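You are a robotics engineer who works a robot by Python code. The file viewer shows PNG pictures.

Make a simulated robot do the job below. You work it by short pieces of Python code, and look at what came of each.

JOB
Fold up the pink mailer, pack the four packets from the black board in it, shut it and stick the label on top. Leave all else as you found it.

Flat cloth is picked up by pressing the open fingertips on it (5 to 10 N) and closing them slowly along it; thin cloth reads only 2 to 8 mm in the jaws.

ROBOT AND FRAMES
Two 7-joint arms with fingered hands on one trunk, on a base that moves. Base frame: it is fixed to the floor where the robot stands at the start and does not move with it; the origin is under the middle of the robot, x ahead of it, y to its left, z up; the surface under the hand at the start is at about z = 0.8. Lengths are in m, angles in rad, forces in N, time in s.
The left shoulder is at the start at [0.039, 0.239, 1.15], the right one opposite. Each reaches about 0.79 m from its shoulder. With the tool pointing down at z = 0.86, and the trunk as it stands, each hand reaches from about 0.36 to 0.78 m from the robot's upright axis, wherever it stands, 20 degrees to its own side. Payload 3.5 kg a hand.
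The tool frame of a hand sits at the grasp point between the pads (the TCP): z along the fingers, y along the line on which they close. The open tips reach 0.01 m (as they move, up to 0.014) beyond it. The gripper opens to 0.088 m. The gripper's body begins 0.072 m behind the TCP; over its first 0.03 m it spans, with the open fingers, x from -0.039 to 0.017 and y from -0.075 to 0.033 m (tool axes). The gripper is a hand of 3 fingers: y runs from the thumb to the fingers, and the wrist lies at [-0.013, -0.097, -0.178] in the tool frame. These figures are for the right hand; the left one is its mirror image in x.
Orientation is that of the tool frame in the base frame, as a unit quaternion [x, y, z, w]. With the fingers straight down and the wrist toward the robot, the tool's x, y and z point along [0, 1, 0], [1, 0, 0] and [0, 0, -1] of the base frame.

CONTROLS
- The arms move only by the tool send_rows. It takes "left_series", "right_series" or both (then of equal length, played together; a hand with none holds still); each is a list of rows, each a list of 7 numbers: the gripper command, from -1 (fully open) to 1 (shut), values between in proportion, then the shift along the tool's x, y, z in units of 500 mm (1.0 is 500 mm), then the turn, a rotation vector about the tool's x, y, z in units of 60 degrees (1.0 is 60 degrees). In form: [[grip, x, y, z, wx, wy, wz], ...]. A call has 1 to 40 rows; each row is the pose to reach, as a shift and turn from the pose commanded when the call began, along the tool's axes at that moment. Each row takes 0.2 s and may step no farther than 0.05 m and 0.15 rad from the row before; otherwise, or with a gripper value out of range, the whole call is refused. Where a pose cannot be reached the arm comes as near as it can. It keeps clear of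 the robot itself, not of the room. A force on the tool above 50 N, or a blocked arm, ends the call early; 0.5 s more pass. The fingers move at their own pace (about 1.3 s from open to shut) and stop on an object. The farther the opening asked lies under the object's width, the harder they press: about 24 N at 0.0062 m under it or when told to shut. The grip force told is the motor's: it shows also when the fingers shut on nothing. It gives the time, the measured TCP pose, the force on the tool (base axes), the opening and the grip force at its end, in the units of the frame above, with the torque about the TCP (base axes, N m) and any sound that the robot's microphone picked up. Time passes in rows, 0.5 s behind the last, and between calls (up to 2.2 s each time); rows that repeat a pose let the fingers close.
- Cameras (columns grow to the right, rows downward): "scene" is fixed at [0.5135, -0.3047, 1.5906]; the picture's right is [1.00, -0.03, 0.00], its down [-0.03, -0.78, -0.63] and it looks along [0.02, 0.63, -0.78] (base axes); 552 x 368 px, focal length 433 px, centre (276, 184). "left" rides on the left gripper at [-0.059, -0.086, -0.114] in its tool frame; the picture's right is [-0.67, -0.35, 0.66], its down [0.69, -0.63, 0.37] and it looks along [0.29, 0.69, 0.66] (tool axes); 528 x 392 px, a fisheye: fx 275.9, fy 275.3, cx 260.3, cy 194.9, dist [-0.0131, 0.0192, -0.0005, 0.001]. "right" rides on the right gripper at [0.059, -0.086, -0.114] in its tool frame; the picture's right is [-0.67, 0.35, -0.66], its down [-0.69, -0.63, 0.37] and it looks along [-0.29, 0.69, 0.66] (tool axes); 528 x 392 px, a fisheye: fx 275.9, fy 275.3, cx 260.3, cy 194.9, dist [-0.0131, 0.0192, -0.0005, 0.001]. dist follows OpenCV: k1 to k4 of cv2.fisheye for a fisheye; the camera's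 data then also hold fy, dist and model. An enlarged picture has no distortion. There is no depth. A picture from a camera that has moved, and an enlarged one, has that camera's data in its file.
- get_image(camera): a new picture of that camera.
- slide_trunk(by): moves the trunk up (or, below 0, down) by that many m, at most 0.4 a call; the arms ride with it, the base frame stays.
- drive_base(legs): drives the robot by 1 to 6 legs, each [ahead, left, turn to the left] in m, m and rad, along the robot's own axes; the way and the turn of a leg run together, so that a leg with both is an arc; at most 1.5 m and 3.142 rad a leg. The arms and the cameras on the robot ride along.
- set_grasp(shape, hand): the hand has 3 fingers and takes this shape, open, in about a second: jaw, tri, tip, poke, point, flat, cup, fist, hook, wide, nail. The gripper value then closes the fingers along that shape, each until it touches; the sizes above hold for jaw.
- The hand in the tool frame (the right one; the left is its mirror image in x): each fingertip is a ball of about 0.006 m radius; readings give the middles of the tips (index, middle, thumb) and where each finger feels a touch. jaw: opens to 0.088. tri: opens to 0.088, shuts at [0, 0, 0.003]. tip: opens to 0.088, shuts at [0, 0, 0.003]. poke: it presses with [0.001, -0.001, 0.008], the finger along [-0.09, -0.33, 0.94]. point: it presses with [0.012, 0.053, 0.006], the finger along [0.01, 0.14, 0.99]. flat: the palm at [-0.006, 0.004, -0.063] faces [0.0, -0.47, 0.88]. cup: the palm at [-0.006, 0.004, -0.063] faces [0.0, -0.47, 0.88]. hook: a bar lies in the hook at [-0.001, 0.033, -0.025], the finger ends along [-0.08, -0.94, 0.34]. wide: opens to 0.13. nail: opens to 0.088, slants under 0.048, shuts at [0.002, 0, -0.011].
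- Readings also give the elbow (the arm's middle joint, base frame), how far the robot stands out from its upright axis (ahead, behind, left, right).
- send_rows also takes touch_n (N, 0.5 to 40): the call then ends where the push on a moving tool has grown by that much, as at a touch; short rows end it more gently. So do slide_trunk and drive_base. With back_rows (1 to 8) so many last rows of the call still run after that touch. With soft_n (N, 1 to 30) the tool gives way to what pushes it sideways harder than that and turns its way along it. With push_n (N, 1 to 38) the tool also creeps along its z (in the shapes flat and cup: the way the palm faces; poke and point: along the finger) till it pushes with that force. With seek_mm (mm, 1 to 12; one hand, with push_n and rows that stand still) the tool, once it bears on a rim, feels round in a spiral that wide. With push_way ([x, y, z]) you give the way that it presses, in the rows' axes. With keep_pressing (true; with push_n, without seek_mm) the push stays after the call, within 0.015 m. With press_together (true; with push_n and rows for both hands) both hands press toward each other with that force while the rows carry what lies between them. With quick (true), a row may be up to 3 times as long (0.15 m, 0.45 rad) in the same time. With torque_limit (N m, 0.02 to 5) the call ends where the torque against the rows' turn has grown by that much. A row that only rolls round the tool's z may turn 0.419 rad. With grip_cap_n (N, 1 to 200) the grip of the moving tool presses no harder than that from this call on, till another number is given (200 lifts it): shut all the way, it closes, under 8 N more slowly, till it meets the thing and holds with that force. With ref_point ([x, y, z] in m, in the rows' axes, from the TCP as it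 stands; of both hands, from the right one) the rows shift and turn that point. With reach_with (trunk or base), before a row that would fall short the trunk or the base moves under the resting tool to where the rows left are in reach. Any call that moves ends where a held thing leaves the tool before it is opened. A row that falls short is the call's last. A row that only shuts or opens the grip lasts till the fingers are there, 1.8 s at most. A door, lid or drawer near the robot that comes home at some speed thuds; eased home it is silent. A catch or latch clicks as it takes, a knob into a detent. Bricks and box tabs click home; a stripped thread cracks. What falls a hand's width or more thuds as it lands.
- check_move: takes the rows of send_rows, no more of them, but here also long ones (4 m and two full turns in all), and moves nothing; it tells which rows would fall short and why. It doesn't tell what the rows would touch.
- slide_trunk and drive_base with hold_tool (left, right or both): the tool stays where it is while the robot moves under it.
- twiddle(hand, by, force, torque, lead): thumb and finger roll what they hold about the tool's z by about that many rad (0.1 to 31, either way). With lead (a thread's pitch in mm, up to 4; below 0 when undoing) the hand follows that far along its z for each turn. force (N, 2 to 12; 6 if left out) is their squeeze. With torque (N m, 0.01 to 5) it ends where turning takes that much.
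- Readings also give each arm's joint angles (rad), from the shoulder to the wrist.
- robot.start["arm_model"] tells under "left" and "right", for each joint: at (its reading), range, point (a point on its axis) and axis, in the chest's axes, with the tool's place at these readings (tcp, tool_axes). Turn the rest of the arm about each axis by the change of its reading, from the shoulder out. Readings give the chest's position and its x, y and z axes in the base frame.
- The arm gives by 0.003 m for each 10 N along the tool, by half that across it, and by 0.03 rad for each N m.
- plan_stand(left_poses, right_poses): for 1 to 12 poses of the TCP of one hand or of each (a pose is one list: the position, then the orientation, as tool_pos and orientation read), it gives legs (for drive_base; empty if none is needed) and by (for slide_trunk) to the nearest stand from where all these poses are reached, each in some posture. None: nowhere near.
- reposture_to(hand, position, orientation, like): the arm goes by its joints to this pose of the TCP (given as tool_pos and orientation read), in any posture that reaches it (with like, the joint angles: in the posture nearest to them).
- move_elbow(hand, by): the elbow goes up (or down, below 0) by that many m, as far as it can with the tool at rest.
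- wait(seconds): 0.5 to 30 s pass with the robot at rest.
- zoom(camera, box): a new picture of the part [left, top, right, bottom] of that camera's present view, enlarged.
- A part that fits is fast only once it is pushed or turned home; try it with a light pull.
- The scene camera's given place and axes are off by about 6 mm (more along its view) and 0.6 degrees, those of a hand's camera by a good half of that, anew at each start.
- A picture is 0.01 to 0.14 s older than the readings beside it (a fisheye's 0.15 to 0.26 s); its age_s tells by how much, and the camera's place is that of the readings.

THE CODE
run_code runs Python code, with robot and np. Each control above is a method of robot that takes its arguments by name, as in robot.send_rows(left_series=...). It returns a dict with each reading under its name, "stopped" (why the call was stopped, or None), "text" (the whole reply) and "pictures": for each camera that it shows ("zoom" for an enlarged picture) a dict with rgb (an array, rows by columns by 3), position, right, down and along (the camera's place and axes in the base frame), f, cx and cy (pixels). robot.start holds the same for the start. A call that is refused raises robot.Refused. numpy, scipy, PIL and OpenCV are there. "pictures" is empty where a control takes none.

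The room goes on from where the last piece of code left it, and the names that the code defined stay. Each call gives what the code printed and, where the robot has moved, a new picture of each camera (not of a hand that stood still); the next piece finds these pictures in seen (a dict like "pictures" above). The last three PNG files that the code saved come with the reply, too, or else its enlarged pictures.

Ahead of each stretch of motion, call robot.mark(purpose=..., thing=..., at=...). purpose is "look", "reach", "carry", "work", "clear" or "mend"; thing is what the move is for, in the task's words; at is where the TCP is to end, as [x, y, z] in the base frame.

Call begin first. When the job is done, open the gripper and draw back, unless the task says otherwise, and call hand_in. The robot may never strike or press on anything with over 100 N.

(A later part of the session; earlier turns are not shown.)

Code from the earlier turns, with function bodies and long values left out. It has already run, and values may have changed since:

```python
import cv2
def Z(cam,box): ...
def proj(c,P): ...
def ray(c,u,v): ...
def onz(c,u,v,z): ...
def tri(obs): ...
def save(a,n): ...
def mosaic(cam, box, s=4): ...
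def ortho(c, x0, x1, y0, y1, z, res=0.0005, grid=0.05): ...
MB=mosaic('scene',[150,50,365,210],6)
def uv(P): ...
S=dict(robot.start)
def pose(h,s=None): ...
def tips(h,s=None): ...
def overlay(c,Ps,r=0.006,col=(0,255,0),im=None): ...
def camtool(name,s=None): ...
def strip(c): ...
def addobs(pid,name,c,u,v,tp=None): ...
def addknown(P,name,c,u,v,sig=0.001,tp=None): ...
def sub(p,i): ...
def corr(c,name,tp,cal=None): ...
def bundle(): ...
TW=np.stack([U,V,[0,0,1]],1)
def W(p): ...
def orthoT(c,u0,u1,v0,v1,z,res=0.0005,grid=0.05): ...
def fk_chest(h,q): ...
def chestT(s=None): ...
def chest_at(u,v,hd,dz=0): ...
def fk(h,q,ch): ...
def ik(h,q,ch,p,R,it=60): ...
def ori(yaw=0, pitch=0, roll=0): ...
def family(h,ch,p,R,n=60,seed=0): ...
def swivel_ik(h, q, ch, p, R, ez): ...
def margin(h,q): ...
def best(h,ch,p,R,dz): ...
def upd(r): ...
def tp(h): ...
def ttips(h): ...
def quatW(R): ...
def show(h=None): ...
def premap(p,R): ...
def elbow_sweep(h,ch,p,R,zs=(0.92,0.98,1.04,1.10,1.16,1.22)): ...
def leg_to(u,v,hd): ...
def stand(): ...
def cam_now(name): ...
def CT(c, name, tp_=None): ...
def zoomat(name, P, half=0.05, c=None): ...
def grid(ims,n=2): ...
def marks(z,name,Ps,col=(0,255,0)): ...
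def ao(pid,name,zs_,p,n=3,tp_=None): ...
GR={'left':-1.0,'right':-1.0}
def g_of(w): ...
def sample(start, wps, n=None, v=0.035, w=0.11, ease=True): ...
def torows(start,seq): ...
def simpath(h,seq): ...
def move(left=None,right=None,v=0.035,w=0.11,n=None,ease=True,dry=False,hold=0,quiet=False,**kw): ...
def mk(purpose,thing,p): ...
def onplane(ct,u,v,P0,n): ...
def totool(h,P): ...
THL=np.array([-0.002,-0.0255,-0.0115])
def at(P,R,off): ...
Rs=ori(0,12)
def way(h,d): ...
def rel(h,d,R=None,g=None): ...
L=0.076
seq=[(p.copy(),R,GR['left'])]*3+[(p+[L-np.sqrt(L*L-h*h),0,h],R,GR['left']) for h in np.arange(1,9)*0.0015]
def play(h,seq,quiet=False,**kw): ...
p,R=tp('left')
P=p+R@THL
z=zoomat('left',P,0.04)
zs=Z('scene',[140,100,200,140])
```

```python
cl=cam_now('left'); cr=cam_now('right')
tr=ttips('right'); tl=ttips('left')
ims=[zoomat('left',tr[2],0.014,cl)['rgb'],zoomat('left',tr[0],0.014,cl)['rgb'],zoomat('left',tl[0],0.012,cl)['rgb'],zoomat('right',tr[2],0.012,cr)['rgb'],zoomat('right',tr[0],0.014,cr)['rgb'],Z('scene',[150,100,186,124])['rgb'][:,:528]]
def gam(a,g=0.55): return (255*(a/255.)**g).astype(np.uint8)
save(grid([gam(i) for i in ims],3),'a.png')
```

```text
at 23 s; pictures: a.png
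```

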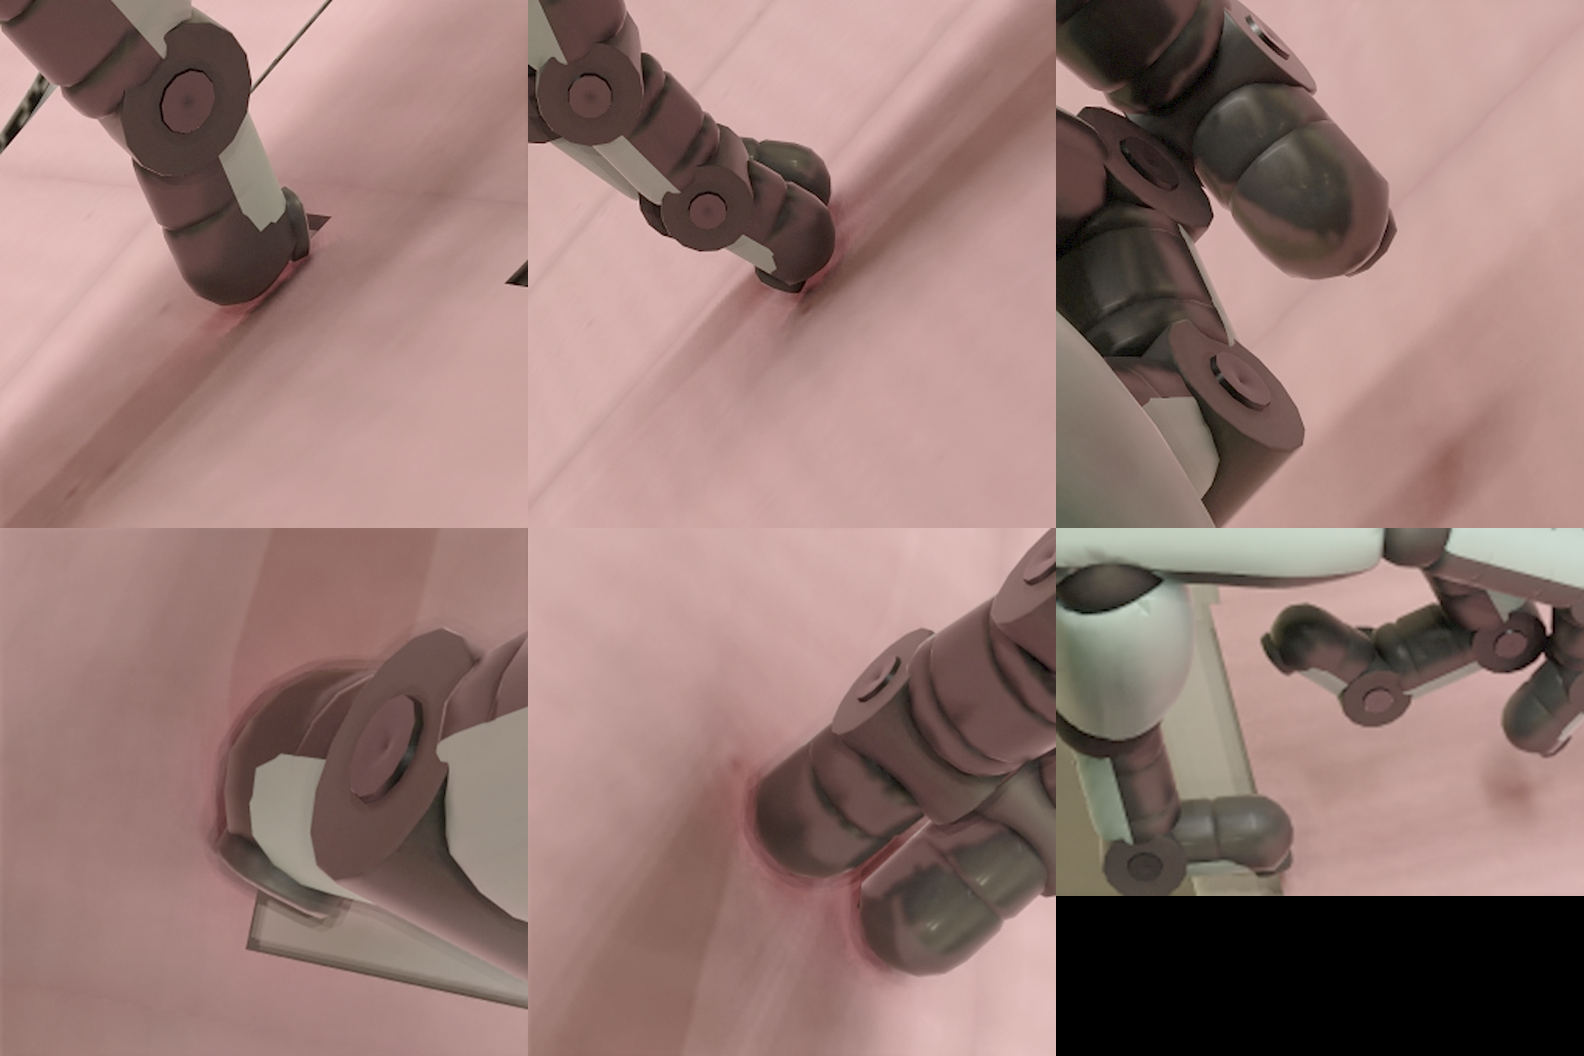

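```python
TH2=np.array([-0.001,-0.0365,0.002]); Rs=ori(0,10)
mk('mend','front wall of the pink mailer',at([0.385,0.448,0.807],Rs,TH2))
g=g_of(0.06)
r=move(left=[(at([0.382,0.448,0.832],Rs,THL),Rs,g),(at([0.384,0.448,0.816],Rs,TH2),Rs,g)],n=4,ease=False,hold=2)
print(S['left_fingertips'],ttips('left'))
p,R=tp('left'); P=ttips('left')[2]
z=zoomat('left',P,0.04); zs=Z('scene',[140,100,200,140])
save(grid([marks(z,'left',ttips('left')),marks(zs,'scene',ttips('left'))]),'a.png')
```

```text
4 rows
left p [0.4197 0.4474 0.8253] y [0.984 0.001 0.177] z [ 0.177  0.001 -0.984] F [ 0.1 -0.4 -0.1] w 0.06 gf 0.0 elb [0.033 0.586 0.952] q [ 0.36  0.88 -0.52  2.16  0.77 -1.24  0.97]
t 23.8 stopped None chest z 1.1485
   ['left_mean force: [0.53, -0.06, -0.06]', 'right_mean force: [0.39, 0.92, 8.12]', 'right_still pressing with: 7', 'right_touch: [-, [-0.006, 0.0362, 0.0097], [0.0041, -0.042, 0.0082]]', "left joints allow a turn about the tool's z of: [4.887, -1.571]"]
[[-0.0006, 0.0356, -0.0039], [0.0071, -0.0032, -0.0398], [0.0003, -0.0361, -0.0043]] [[0.4541 0.4469 0.8354]
 [0.4095 0.4545 0.8639]
 [0.3835 0.4477 0.8231]]
at 24 s; pictures: scene, left, a.png
```

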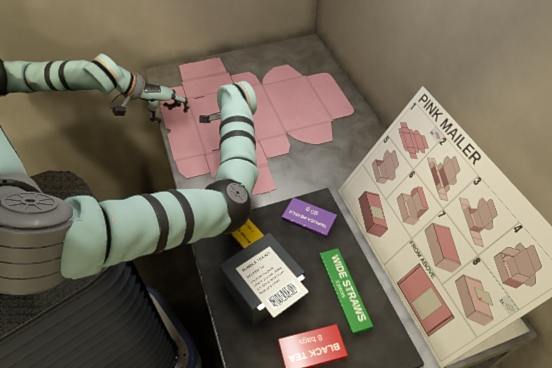

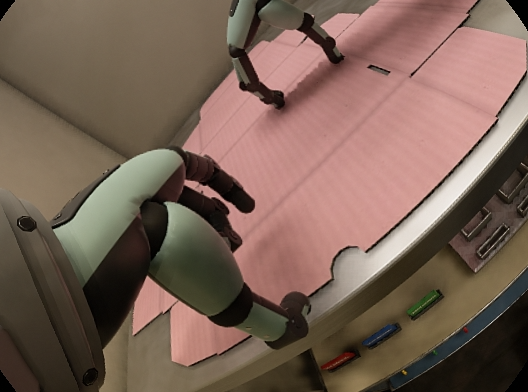

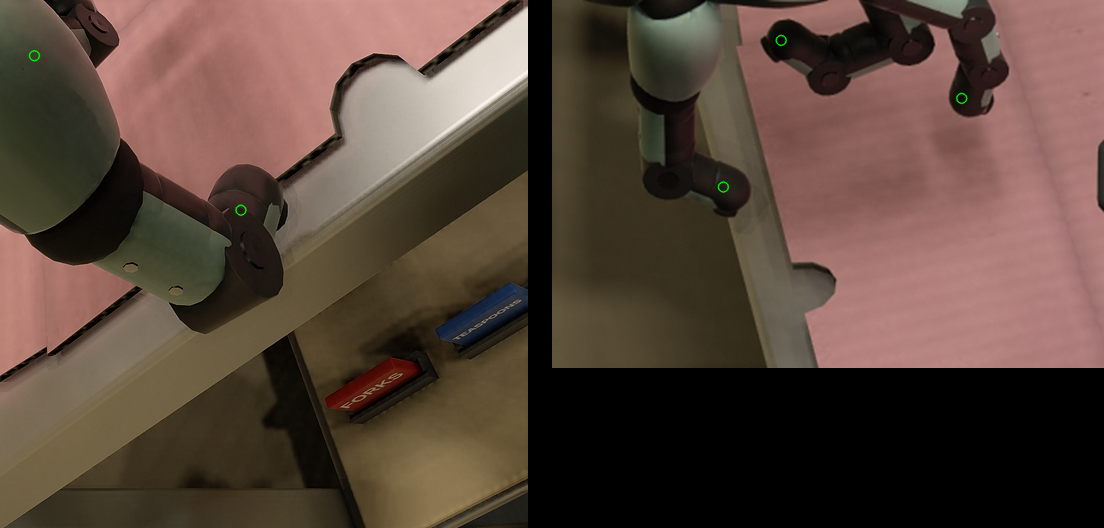

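```python
TH3=np.array([-0.0003,-0.0499,0.001]); Rs=ori(0,6)
mk('reach','front wall of the pink mailer',at([0.385,0.448,0.806],Rs,TH3))
r=move(left=[(at([0.384,0.448,0.816],Rs,TH3),Rs,-1)],n=3,ease=False,quiet=True)
r=move(left=[(at([0.3845,0.448,0.802],Rs,TH3),Rs,-1)],v=0.002,ease=False,touch_n=1.5)
print(S['left_fingertips'],ttips('left'))
mk('work','front wall of the pink mailer',tp('left')[0]+[0.003,0,0])
p,R=tp('left')
r=play('left',[(p+[0.001*min(i+1,2),0,0],R,-1) for i in range(7)],push_n=5,push_way=way('left',[1,0,0]))
print(ttips('left'),S.get('left_mean force'),TW.T@np.array(S['right_force']))
P=ttips('left')[2]
z=zoomat('left',P,0.04); zs=Z('scene',[140,100,200,140])
save(grid([marks(z,'left',ttips('left')),marks(zs,'scene',ttips('left'))]),'a.png')
```

```text
7 rows
left p [0.4337 0.4497 0.8129] y [ 0.994 -0.005  0.108] z [ 0.108 -0.003 -0.994] F [ 0.4 -0.8  1.1] w 0.087 gf 0.2 elb [0.058 0.585 0.953] q [ 0.44  0.86 -0.56  2.06  0.85 -1.27  0.94]
t 26.7 stopped stopped in row 7 (left hand): the force on the tool changed by as much as was asked; the commanded pose now lies on the row's line, as far along as the tool got chest z 1.1477
   ['left_touch: [-, -, [-0.0003, -0.0501, 0.007]]', 'right_still pressing with: 7', 'right_touch: [-, [-0.0071, 0.0356, 0.0102], [0.0034, -0.0412, 0.0094]]', "left joints allow a turn about the tool's z of: [4.712, -1.745]", "stopped in row 7 (left hand): the force on the tool changed by as much as was asked; the commanded pose now lies on the row's line, as far along as the tool got"]
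[[-0.0002, 0.0505, 0.0021], [0.0071, -0.0032, -0.0398], [-0.0005, -0.0509, 0.0011]] [[0.4841 0.4492 0.8163]
 [0.4263 0.4569 0.8521]
 [0.3832 0.4494 0.8063]]
left p [0.4409 0.4494 0.8125] y [ 0.994 -0.005  0.108] z [ 0.108 -0.003 -0.994] F [-0.8  0.7  0.5] w 0.0859 gf 0.0 elb [0.064 0.583 0.952] q [ 0.46  0.85 -0.56  2.04  0.86 -1.27  0.94]
t 28.6 stopped None chest z 1.1477
   touch [None, None, [0.0, -0.0475, 0.0043]] ['right_still pressing with: 7']
[[0.4913 0.4489 0.8159]
 [0.4334 0.4566 0.8517]
 [0.3894 0.4498 0.8074]] [-0.51, 0.05, 0.41] [ 0.448  -0.5651  6.3   ]
at 29 s; pictures: scene, right, left, a.png
```

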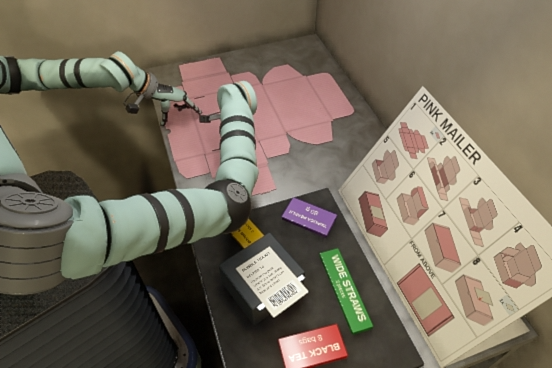

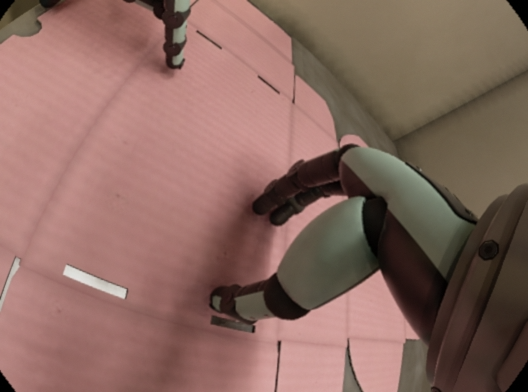

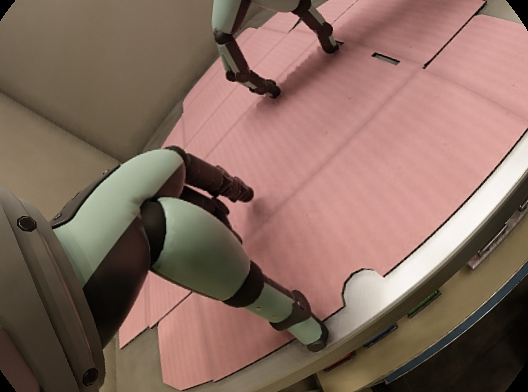

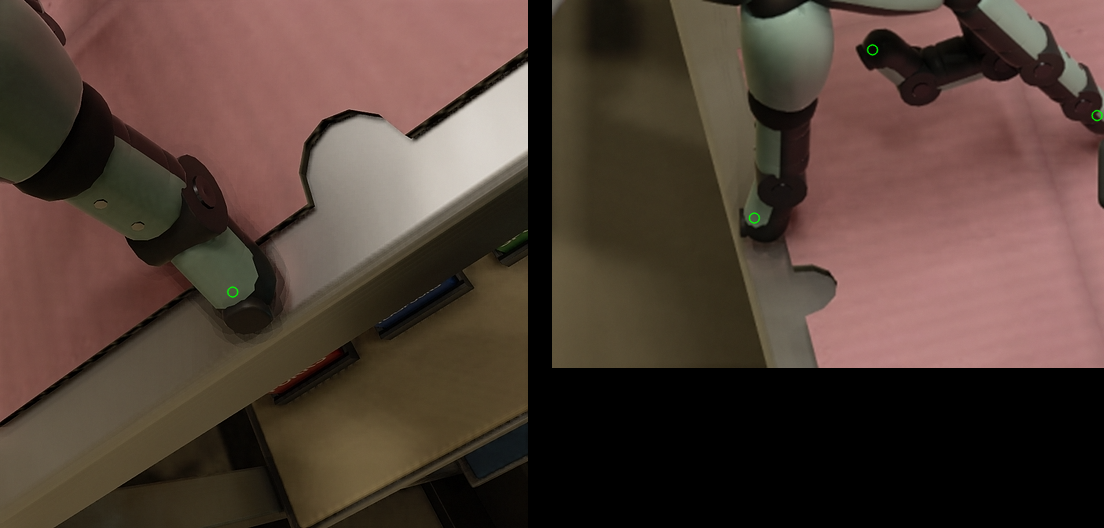

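```python
p,R=tp('left')
r=play('left',[(p,R,-1)]*6,push_n=5,push_way=way('left',[1,0,0]),keep_pressing=True)
print(r['text']); print(ttips('left'))
```

```text
left p [0.443  0.4491 0.8119] y [ 0.994 -0.005  0.108] z [ 0.108 -0.003 -0.994] F [-0.6 -0.3  1.2] w 0.0859 gf 0.0 elb [0.067 0.582 0.951] q [ 0.47  0.84 -0.56  2.03  0.86 -1.27  0.93]
t 30.3 stopped None chest z 1.1476
   touch [None, None, [-0.0002, -0.0499, 0.0036]] ['left_still pressing with: 5', 'right_still pressing with: 7']
time: 30.3
left_tool_pos: [0.2835, 0.5635, 0.8119]
left_orientation: [0.59, 0.806, 0.043, 0.033]
left_force: [-0.5, -0.5, 1.2]
left_mean force: [-1.31, -0.26, 0.76]
left_still pressing with: 5
left_moment: [-0.02, 0.01, 0.05]
left_grip_width: 0.0859
left_gripper_force: 0.0
left_shape: nail
left_fingertips: [[-0.0002, 0.0505, 0.0021], [0.0071, -0.0032, -0.0398], [0.0003, -0.0543, -0.002]]
left_touch: [-, -, [-0.0002, -0.0499, 0.0036]]
left_joint angles: [0.468, 0.843, -0.564, 2.03, 0.859, -1.271, 0.932]
left_elbow: [-0.1152, 0.5747, 0.9509]
right_tool_pos: [0.436, 0.5115, 0.8107]
right_orientation: [0.021, 1.0, 0.002, 0.0]
right_force: [0.3, 0.0, 6.1]
right_mean force: [0.09, -1.02, 7.3]
right_still pressing with: 7
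right_moment: [0.04, 0.08, 0.01]
right_grip_width: 0.056
right_gripper_force: 0.6
right_shape: jaw
right_fingertips: [[0.005, 0.0344, 0.0035], [-0.0094, 0.0363, 0.0022], [0.0006, -0.0357, 0.0022]]
right_touch: [[0.0079, 0.0357, 0.0104], [-0.0061, 0.0358, 0.0092], [0.0032, -0.0395, 0.009]]
right_joint angles: [1.15, 0.304, -0.951, 1.178, 1.208, -1.094, 0.394]
right_elbow: [0.433, 0.1211, 1.0029]
left joints allow a turn about the tool's z of: [4.712, -1.745]
trunk travel left (down, up): [-0.225, 0.229]
robot x, y, heading: [0.013, 0.1194, 0.651]
stands out: [0.627, 0.264, 0.52, 0.321]
chest position: [0.0267, 0.1265, 1.1476]
chest axes: [[0.7854, 0.6025, -0.1419], [-0.6087, 0.7934, -0.0007], [0.1121, 0.087, 0.9899]]
[[0.4934 0.4486 0.8153]
 [0.4355 0.4563 0.8511]
 [0.3888 0.4497 0.808 ]]
at 30 s; pictures: scene
```

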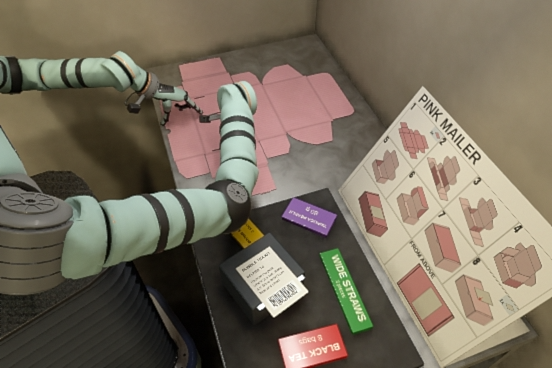

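```python
THk=np.array([0,-0.0335,-0.0065]); gk=g_of(0.055); Rk=ori(0,24)
wl=[(at([0.378,0.448,0.82],ori(0,10),TH3),ori(0,10),-1),(at([0.345,0.448,0.815],Rk,THk),Rk,gk),(at([0.342,0.448,0.80],Rk,THk),Rk,gk)]
move(left=wl,dry=True)
move(left=wl+[(at([0.35,0.448,0.79],Rk,THk),Rk,gk),(at([0.371,0.448,0.79],Rk,THk),Rk,gk),(at([0.39,0.448,0.85],ori(0,15),THk),ori(0,15),gk),(at([0.48,0.448,0.86],ori(0,0),THk),ori(0,0),gk)],dry=True)
```

```text
5 rows every row is in reach
left fingertips at the last pose, as now bent (base frame): [[0.265, 0.556, 0.826], [0.2, 0.543, 0.843], [0.173, 0.527, 0.788]]
left {'margin': np.float64(0.25), 'err': np.float64(0.0), 'vmax': np.float64(0.585), 'elb_zmin': np.float64(0.938), 'q': array([ 0.  ,  0.87, -0.42,  2.24,  0.31, -0.79,  0.89])}
10 rows every row is in reach
left fingertips at the last pose, as now bent (base frame): [[0.4, 0.6, 0.851], [0.347, 0.591, 0.893], [0.301, 0.568, 0.855]]
left {'margin': np.float64(0.26), 'err': np.float64(0.0001), 'vmax': np.float64(0.59), 'elb_zmin': np.float64(0.927), 'q': array([ 0.78,  0.77, -0.62,  1.78,  1.11, -1.45,  0.94])}
at 30 s; pictures: scene
```

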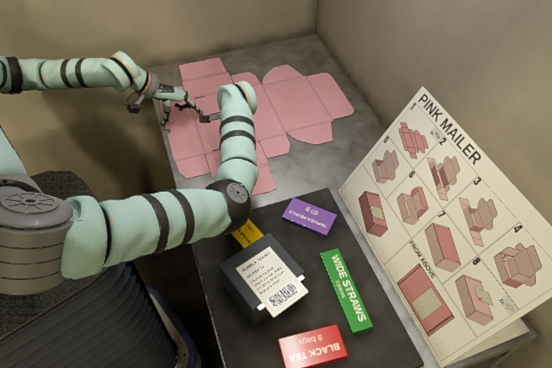

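```python
wl=[(at([0.376,0.448,0.815],ori(0,10),TH3),ori(0,10),-1),(at([0.345,0.448,0.812],Rk,THk),Rk,gk),(at([0.343,0.448,0.797],Rk,THk),Rk,gk)]
mk('mend','front wall of the pink mailer',wl[-1][0])
r=move(left=wl,v=0.02,w=0.08); print(S['left_fingertips'],ttips('left'))
mk('work','pink mailer',tp('right')[0]+[-0.034,0,0])
r=move(right=[rel('right',[-0.034,0,0])],v=0.007,push_n=5,keep_pressing=True); print(S['right_fingertips'])
cl=cam_now('left'); z=zoomat('left',[0.37,0.43,0.803],0.06,cl); ct=CT(z,'left')
cs=CT(Z('scene',[135,50,375,210]),'scene')
save(grid([marks(z,'left',ttips('left')),ortho(ct,0.33,0.43,0.37,0.47,0.8035,0.00019,0.01)]),'a.png')
save(ortho(cs,0.33,0.9,0.1,0.72,0.8035,0.0008),'b.png')
```

```text
6 rows
left p [0.3784 0.4479 0.8046] y [0.916 0.001 0.401] z [ 0.401  0.005 -0.916] F [-0.3  0.2 -0.4] w 0.0558 gf 0.0 elb [-0.052  0.558  0.933] q [ 0.02  0.85 -0.44  2.23  0.31 -0.82  0.88]
t 32.7 stopped None chest z 1.1482
   ['right_still pressing with: 7', 'right_touch: [[0.0079, 0.036, 0.01], [-0.0057, 0.0356, 0.0093], [0.0035, -0.0408, 0.0099]]', "left joints allow a turn about the tool's z of: [0.873, -1.222]"]
[[-0.0002, 0.0331, -0.0063], [0.0071, -0.0032, -0.0398], [0.0004, -0.0337, -0.0062]] [[0.4062 0.4477 0.8237]
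 [0.3594 0.4548 0.8398]
 [0.345  0.4482 0.7968]]
6 rows
right p [0.54   0.353  0.8125] y [0.347 0.938 0.004] z [ 0.005  0.002 -1.   ] F [ 2.2 -0.6  3.4] w 0.0577 gf 0.4 elb [ 0.444 -0.023  0.991] q [ 1.11  0.32 -0.98  1.33  1.13 -1.16  0.54]
t 34.3 stopped None chest z 1.1479
   ['right_still pressing with: 5', 'right_touch: [[0.0078, 0.0388, 0.0087], [-0.0054, 0.0365, 0.0089], [0.0016, -0.0401, 0.0093]]', "right joints allow a turn about the tool's z of: [1.745, -1.047]"]
[[0.0052, 0.0363, 0.003], [-0.0086, 0.036, 0.0028], [-0.0012, -0.0348, 0.0019]]
at 34 s; pictures: scene, right, left, a.png, b.png
```

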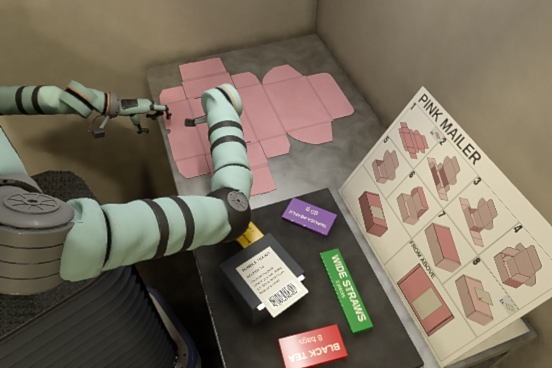

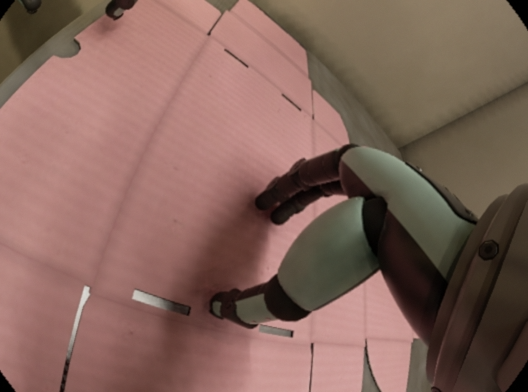

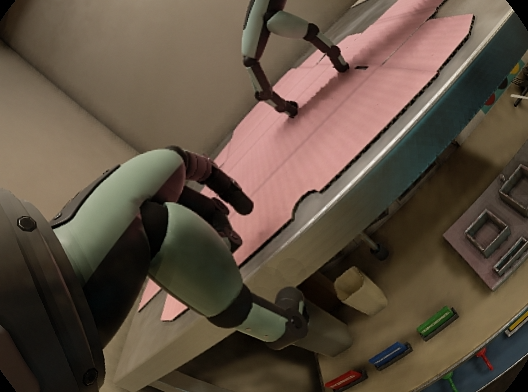

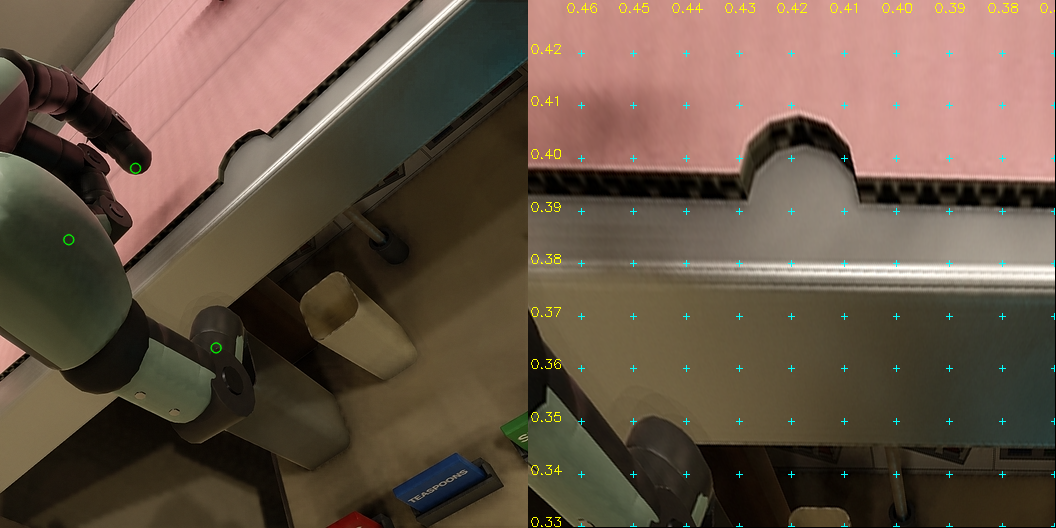

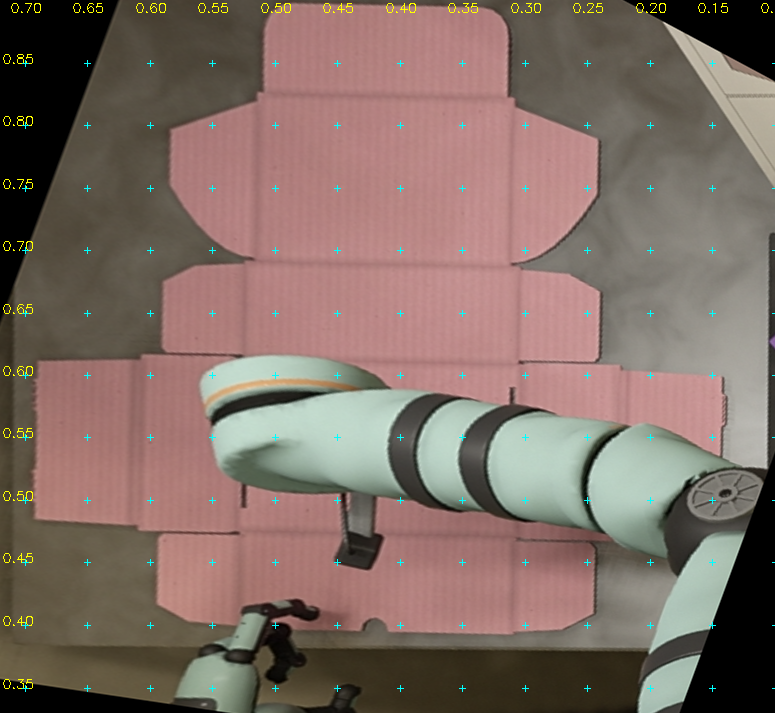

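```python
MB2=mosaic('scene',[150,50,365,210],6)
a=MB['rgb'].astype(int);b=MB2['rgb'].astype(int)
save(np.dstack([a[...,0],b[...,0],b[...,0]]).astype(np.uint8),'a.png')
print(S['right_force'],S['right_moment'])
```

```text
[2.3, 0.1, 3.4] [0.03, -0.02, -0.01]
at 34 s; pictures: a.png
```

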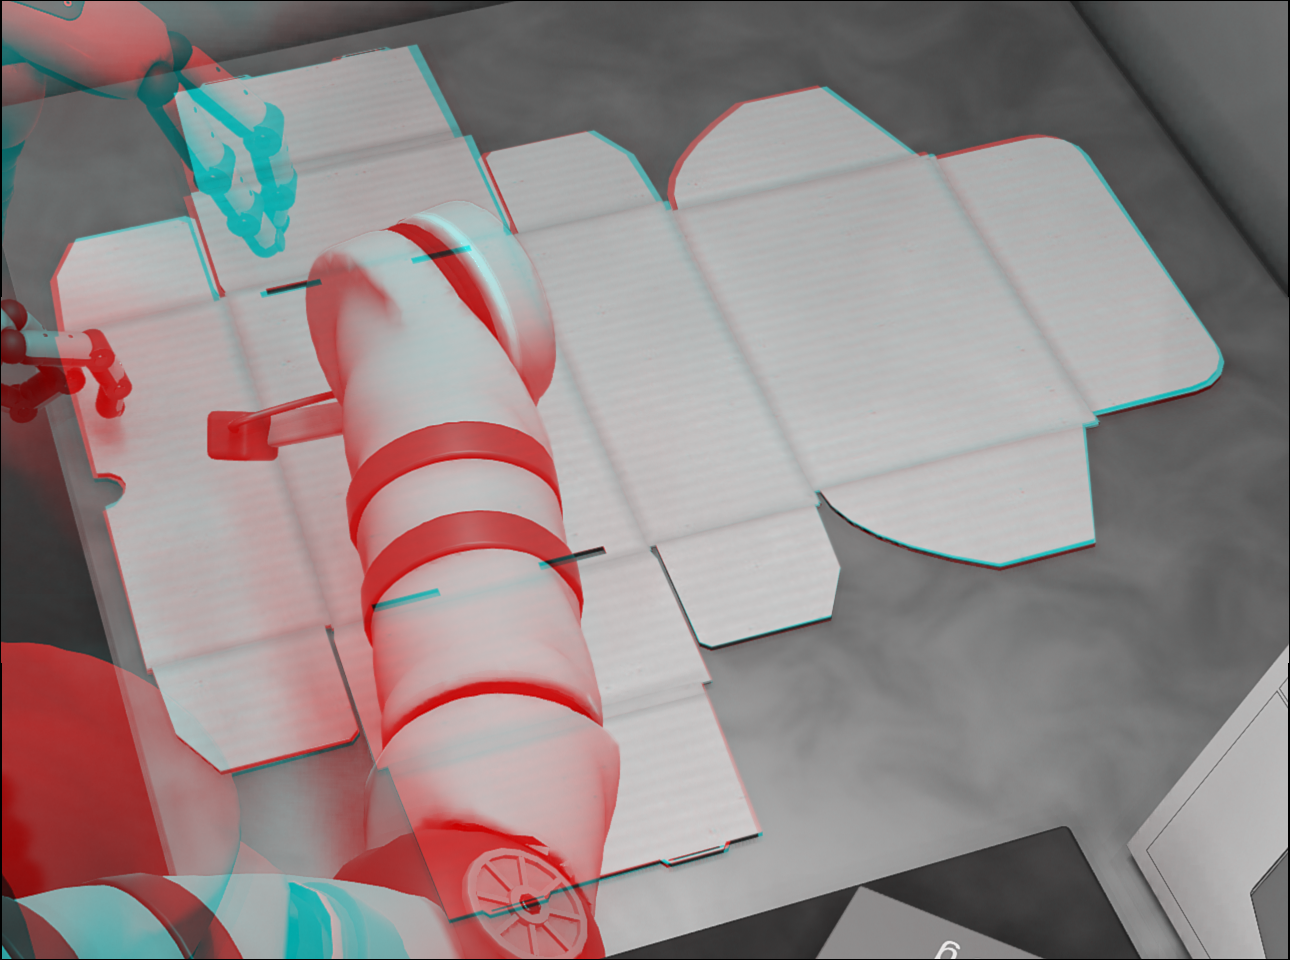

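```python
mk('mend','pink mailer',[0.555,0.365,0.812])
r=move(right=[([0.545,0.356,0.822],ori(70),GR['right']),([0.555,0.365,0.820],ori(70),-1),([0.555,0.365,0.8155],ori(70),-1)],n=4,ease=False,quiet=True)
r=move(right=[([0.555,0.365,0.808],ori(70),-1)],v=0.002,ease=False,touch_n=2.0); print(S['right_fingertips'])
r=upd(robot.send_rows(right_series=[[-1,0,0,0,0,0,0]]*3,push_n=5,keep_pressing=True)); show('right'); print(S.get('right_touch'),S['right_fingertips'])
mk('work','pink mailer',tp('right')[0]+[-0.034,0,0])
r=move(right=[rel('right',[-0.034,0,0])],v=0.007,push_n=5,keep_pressing=True); print(S['right_fingertips'])
cl=cam_now('left'); z=zoomat('left',[0.37,0.43,0.803],0.06,cl); ct=CT(z,'left')
cs=CT(Z('scene',[135,50,375,210]),'scene')
save(grid([marks(z,'left',ttips('left')),ortho(cs,0.33,0.9,0.1,0.72,0.8035,0.0008)]),'a.png')
```

```text
3 rows
right p [0.5552 0.3638 0.813 ] y [ 0.34   0.941 -0.002] z [ 0.001 -0.003 -1.   ] F [-0.1  0.3 -0.3] w 0.0873 gf 0.1 elb [ 0.447 -0.008  1.004] q [ 1.15  0.28 -0.96  1.2   1.18 -1.12  0.45]
t 36.5 stopped stopped in row 2 (right hand): the force on the tool changed by as much as was asked; the commanded pose now lies on the row's line, as far along as the tool got chest z 1.1479
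   ["right joints allow a turn about the tool's z of: [1.571, -0.873]", "stopped in row 2 (right hand): the force on the tool changed by as much as was asked; the commanded pose now lies on the row's line, as far along as the tool got"]
[[0.0049, 0.0501, 0.0011], [-0.0091, 0.05, 0.0032], [0.0007, -0.0503, 0.0007]]
right p [0.554  0.3641 0.8108] y [0.34  0.941 0.008] z [ 0.004  0.007 -1.   ] F [ 0.2 -0.9  6.4] w 0.0881 gf 0.1 elb [ 0.442 -0.008  1.   ] q [ 1.15  0.27 -0.96  1.2   1.17 -1.11  0.45]
t 37.4 stopped None chest z 1.1484
[None, [-0.0087, 0.0528, 0.0093], None] [[0.0049, 0.0501, 0.0011], [-0.0091, 0.05, 0.0032], [0.0007, -0.0503, 0.0007]]
6 rows
right p [0.5207 0.3651 0.8113] y [0.345 0.939 0.006] z [ 0.002  0.006 -1.   ] F [1.  0.4 4.2] w 0.0881 gf 0.1 elb [ 0.436 -0.016  0.989] q [ 1.1   0.28 -0.99  1.34  1.1  -1.17  0.59]
t 39.1 stopped None chest z 1.1483
   ['right_still pressing with: 5', 'right_touch: [-, [-0.0081, 0.0535, 0.0084], -]', "right joints allow a turn about the tool's z of: [1.571, -1.047]"]
[[0.0049, 0.0501, 0.0011], [-0.0086, 0.0513, 0.0026], [0.0007, -0.0503, 0.0007]]
at 39 s; pictures: scene, right, a.png
```

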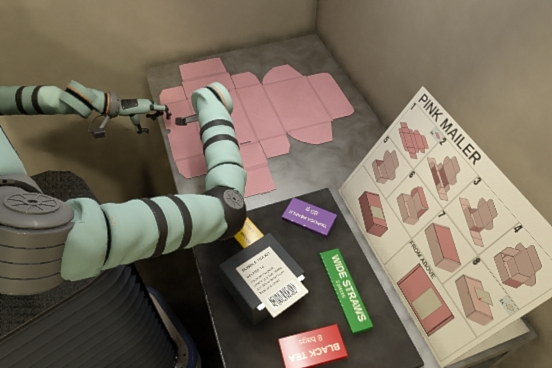

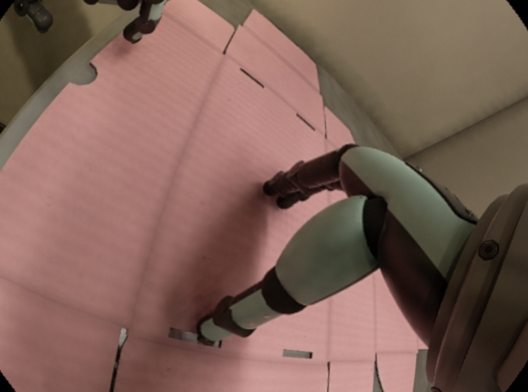

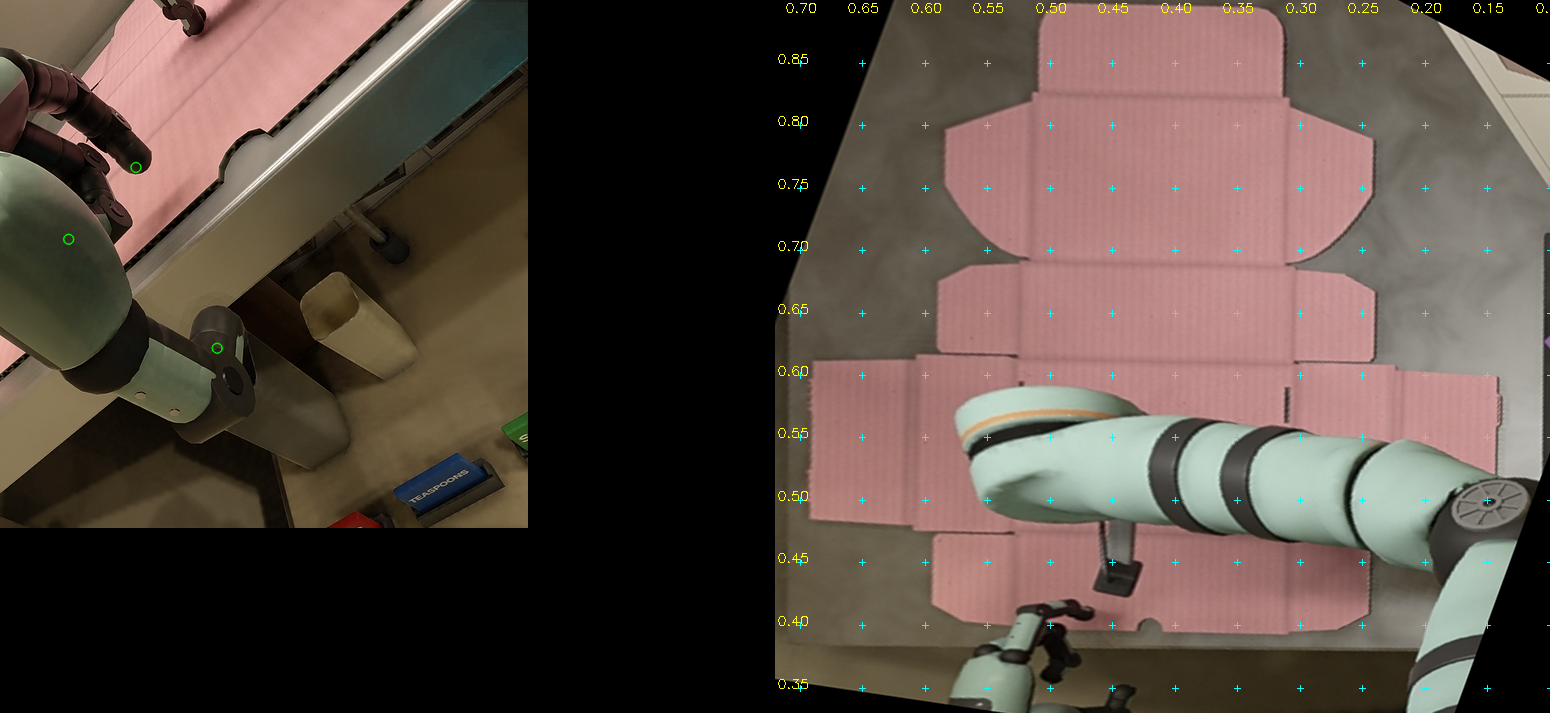

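```python
cr=cam_now('right'); tr=ttips('right'); print(tr)
z=zoomat('right',[0.51,0.31,0.803],0.05,cr); ct=CT(z,'right')
save(grid([marks(z,'right',tr),ortho(ct,0.455,0.555,0.26,0.36,0.8033,0.00019,0.01)]),'a.png')
```

```text
[[0.5334 0.4138 0.8105]
 [0.5465 0.4103 0.809 ]
 [0.5027 0.3182 0.8103]]
at 39 s; pictures: a.png
```

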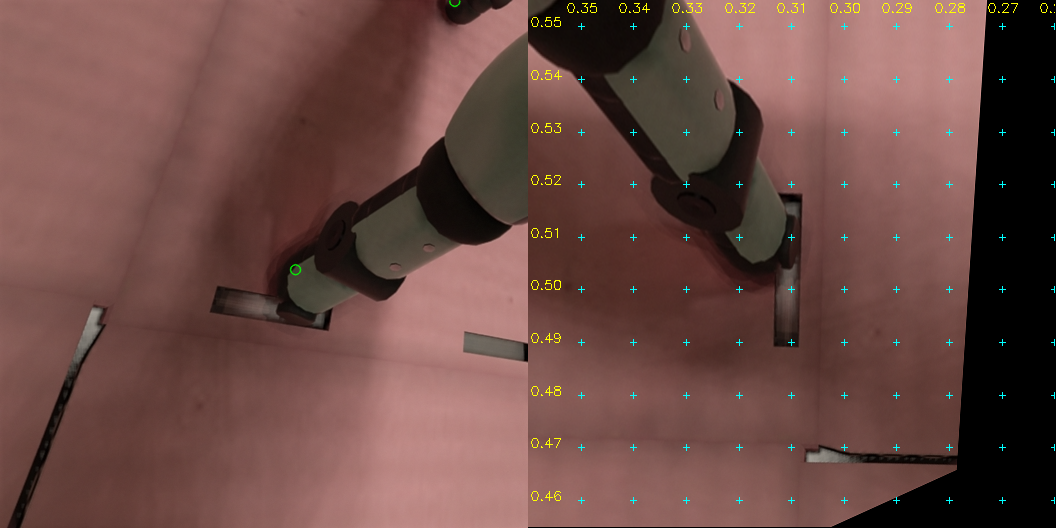

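```python
THR=np.array([0.0007,-0.0503,0.0007]); Rr=ori(70,5)
mk('mend','pink mailer',at([0.497,0.3125,0.809],Rr,THR))
r=move(right=[(at([0.497,0.3125,0.8098],Rr,THR),Rr,-1)],n=3,ease=False,hold=3,push_n=4,push_way=way('right',[0,0,-1]),keep_pressing=True); print(S['right_fingertips'],ttips('right')[2])
mk('work','pink mailer',tp('right')[0]+[-0.04,0,0])
r=move(right=[rel('right',[-0.04,0,0])],v=0.006,push_n=4,push_way=way('right',[0,0,-1]),keep_pressing=True); print(S['right_fingertips'],ttips('right')[2])
cl=cam_now('left'); z=zoomat('left',[0.37,0.43,0.803],0.06,cl); ct=CT(z,'left')
cs=CT(Z('scene',[135,50,375,210]),'scene')
save(grid([marks(z,'left',ttips('left')),ortho(cs,0.33,0.9,0.1,0.72,0.8035,0.0008)]),'a.png')
```

```text
3 rows
right p [0.5136 0.3593 0.8128] y [0.333 0.94  0.076] z [ 0.024  0.072 -0.997] F [1.3 1.  3.3] w 0.0867 gf 0.0 elb [ 0.435 -0.032  0.981] q [ 1.05  0.32 -0.98  1.44  1.03 -1.12  0.6 ]
t 40.5 stopped None chest z 1.1479
   ['left_mean force: [-0.44, -0.53, -0.16]', 'right_mean force: [0.78, 1.54, 4.49]', 'right_still pressing with: 4', 'right_touch: [-, -, [0.0002, -0.0515, 0.0058]]', "right joints allow a turn about the tool's z of: [1.396, -1.396]"]
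[[0.0049, 0.0501, 0.0011], [-0.0102, 0.0499, 0.0039], [0.0002, -0.051, 0.0006]] [0.4964 0.3115 0.8083]
8 rows
right p [0.4752 0.3584 0.813 ] y [0.335 0.94  0.072] z [ 0.027  0.067 -0.997] F [2.1 0.1 4.4] w 0.0823 gf 0.0 elb [ 0.427 -0.036  0.966] q [ 1.    0.31 -1.    1.56  0.95 -1.21  0.74]
t 42.6 stopped None chest z 1.148
   ['right_still pressing with: 4', 'right_touch: [-, -, [0.0014, -0.0546, 0.0065]]', "right joints allow a turn about the tool's z of: [1.222, -1.571]"]
[[0.0049, 0.0501, 0.0011], [-0.0102, 0.0499, 0.0039], [-0.0006, -0.0495, 0.0005]] [0.4592 0.3117 0.8089]
at 43 s; pictures: scene, right, a.png
```

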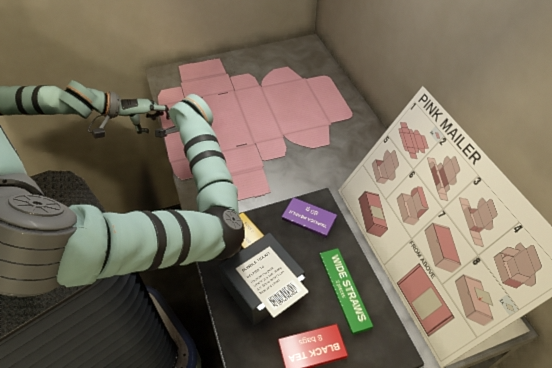

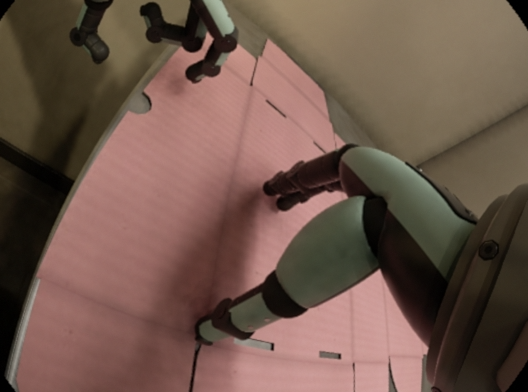

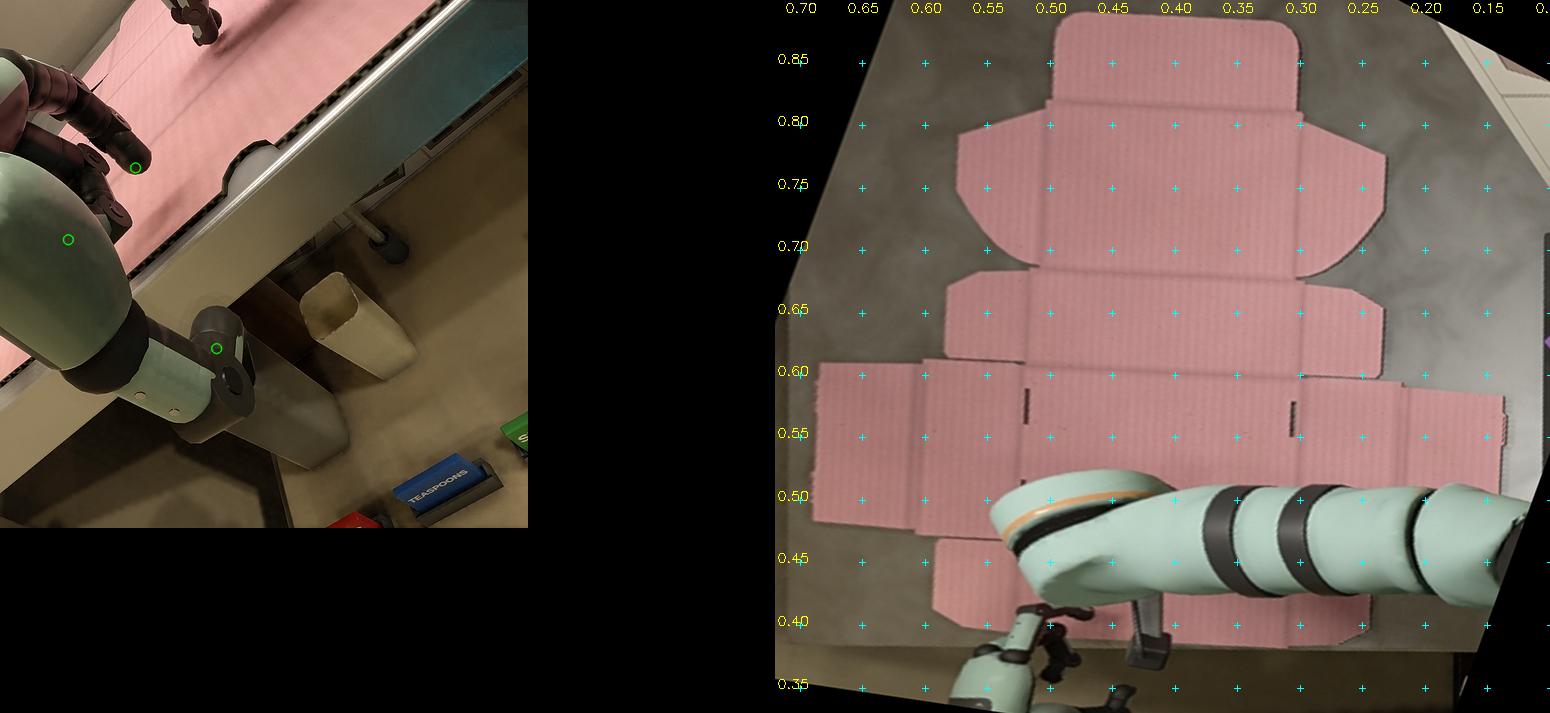

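```python
IX3=np.array([0.0005,0.0495,0.002]); Rr=ori(65,-4)
mk('mend','pink mailer',at([0.57,0.405,0.809],Rr,IX3))
r=move(right=[rel('right',[0,0,0.008]),(at([0.57,0.405,0.82],Rr,IX3),Rr,-1)],v=0.02,quiet=True)
r=upd(robot.set_grasp(shape='nail',hand='right')); GR['right']=-1; print(S['right_fingertips'],ttips('right'))
r=move(right=[(at([0.57,0.405,0.805],Rr,IX3),Rr,-1)],v=0.003,ease=False,touch_n=1.5); print(S['right_fingertips'],ttips('right'))
mk('work','pink mailer',tp('right')[0]+[-0.03,0,0])
p,R=tp('right')
r=play('right',[(p,R,-1)]*2+[(p+[-0.005*i,0,0],R,-1) for i in range(1,7)],push_n=3,push_way=way('right',[0,0,-1]),keep_pressing=True); print(S['right_fingertips'],ttips('right'))
cl=cam_now('left'); z=zoomat('left',[0.37,0.43,0.803],0.06,cl); ct=CT(z,'left')
cs=CT(Z('scene',[135,50,375,210]),'scene')
save(grid([marks(z,'left',ttips('left')),ortho(cs,0.33,0.9,0.1,0.72,0.8035,0.0008)]),'a.png')
```

```text
[[-0.0002, 0.0479, 0.0022], [-0.008, -0.0027, -0.0375], [-0.0002, -0.0499, 0.0007]] [[0.5694 0.404  0.8197]
 [0.556  0.3571 0.8624]
 [0.5277 0.3159 0.8271]]
5 rows
right p [0.5504 0.3613 0.8131] y [ 0.416  0.907 -0.07 ] z [-0.035 -0.062 -0.998] F [ 0.3 -0.1  0.5] w 0.0813 gf 0.1 elb [ 0.441 -0.001  1.001] q [ 1.16  0.25 -0.95  1.2   1.16 -1.24  0.6 ]
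t 47.0 stopped stopped in row 5 (right hand): the force on the tool changed by as much as was asked; the commanded pose now lies on the row's line, as far along as the tool got chest z 1.1479
   ['right_touch: [[-0.0004, 0.0495, 0.0073], -, -]', "right joints allow a turn about the tool's z of: [1.571, -0.873]", "stopped in row 5 (right hand): the force on the tool changed by as much as was asked; the commanded pose now lies on the row's line, as far along as the tool got"]
[[-0.0002, 0.0479, 0.0022], [-0.0083, -0.0023, -0.0405], [-0.0002, -0.0499, 0.0007]] [[0.5704 0.4045 0.8075]
 [0.5584 0.3583 0.8536]
 [0.5298 0.316  0.8159]]
right p [0.519  0.36   0.8114] y [ 0.422  0.905 -0.062] z [-0.028 -0.055 -0.998] F [ 2.6 -0.3  4.8] w 0.088 gf 0.0 elb [ 0.438 -0.007  0.991] q [ 1.12  0.26 -0.97  1.33  1.1  -1.29  0.72]
t 49.3 stopped None chest z 1.148
   touch [[-0.0001, 0.0506, 0.0052], None, None] ['right_still pressing with: 3']
[[-0.0002, 0.0499, 0.0015], [-0.0083, -0.0023, -0.0405], [-0.0002, -0.0499, 0.0007]] [[0.5402 0.405  0.8068]
 [0.5267 0.3567 0.8519]
 [0.4981 0.3148 0.8138]]
at 49 s; pictures: scene, right, a.png
```

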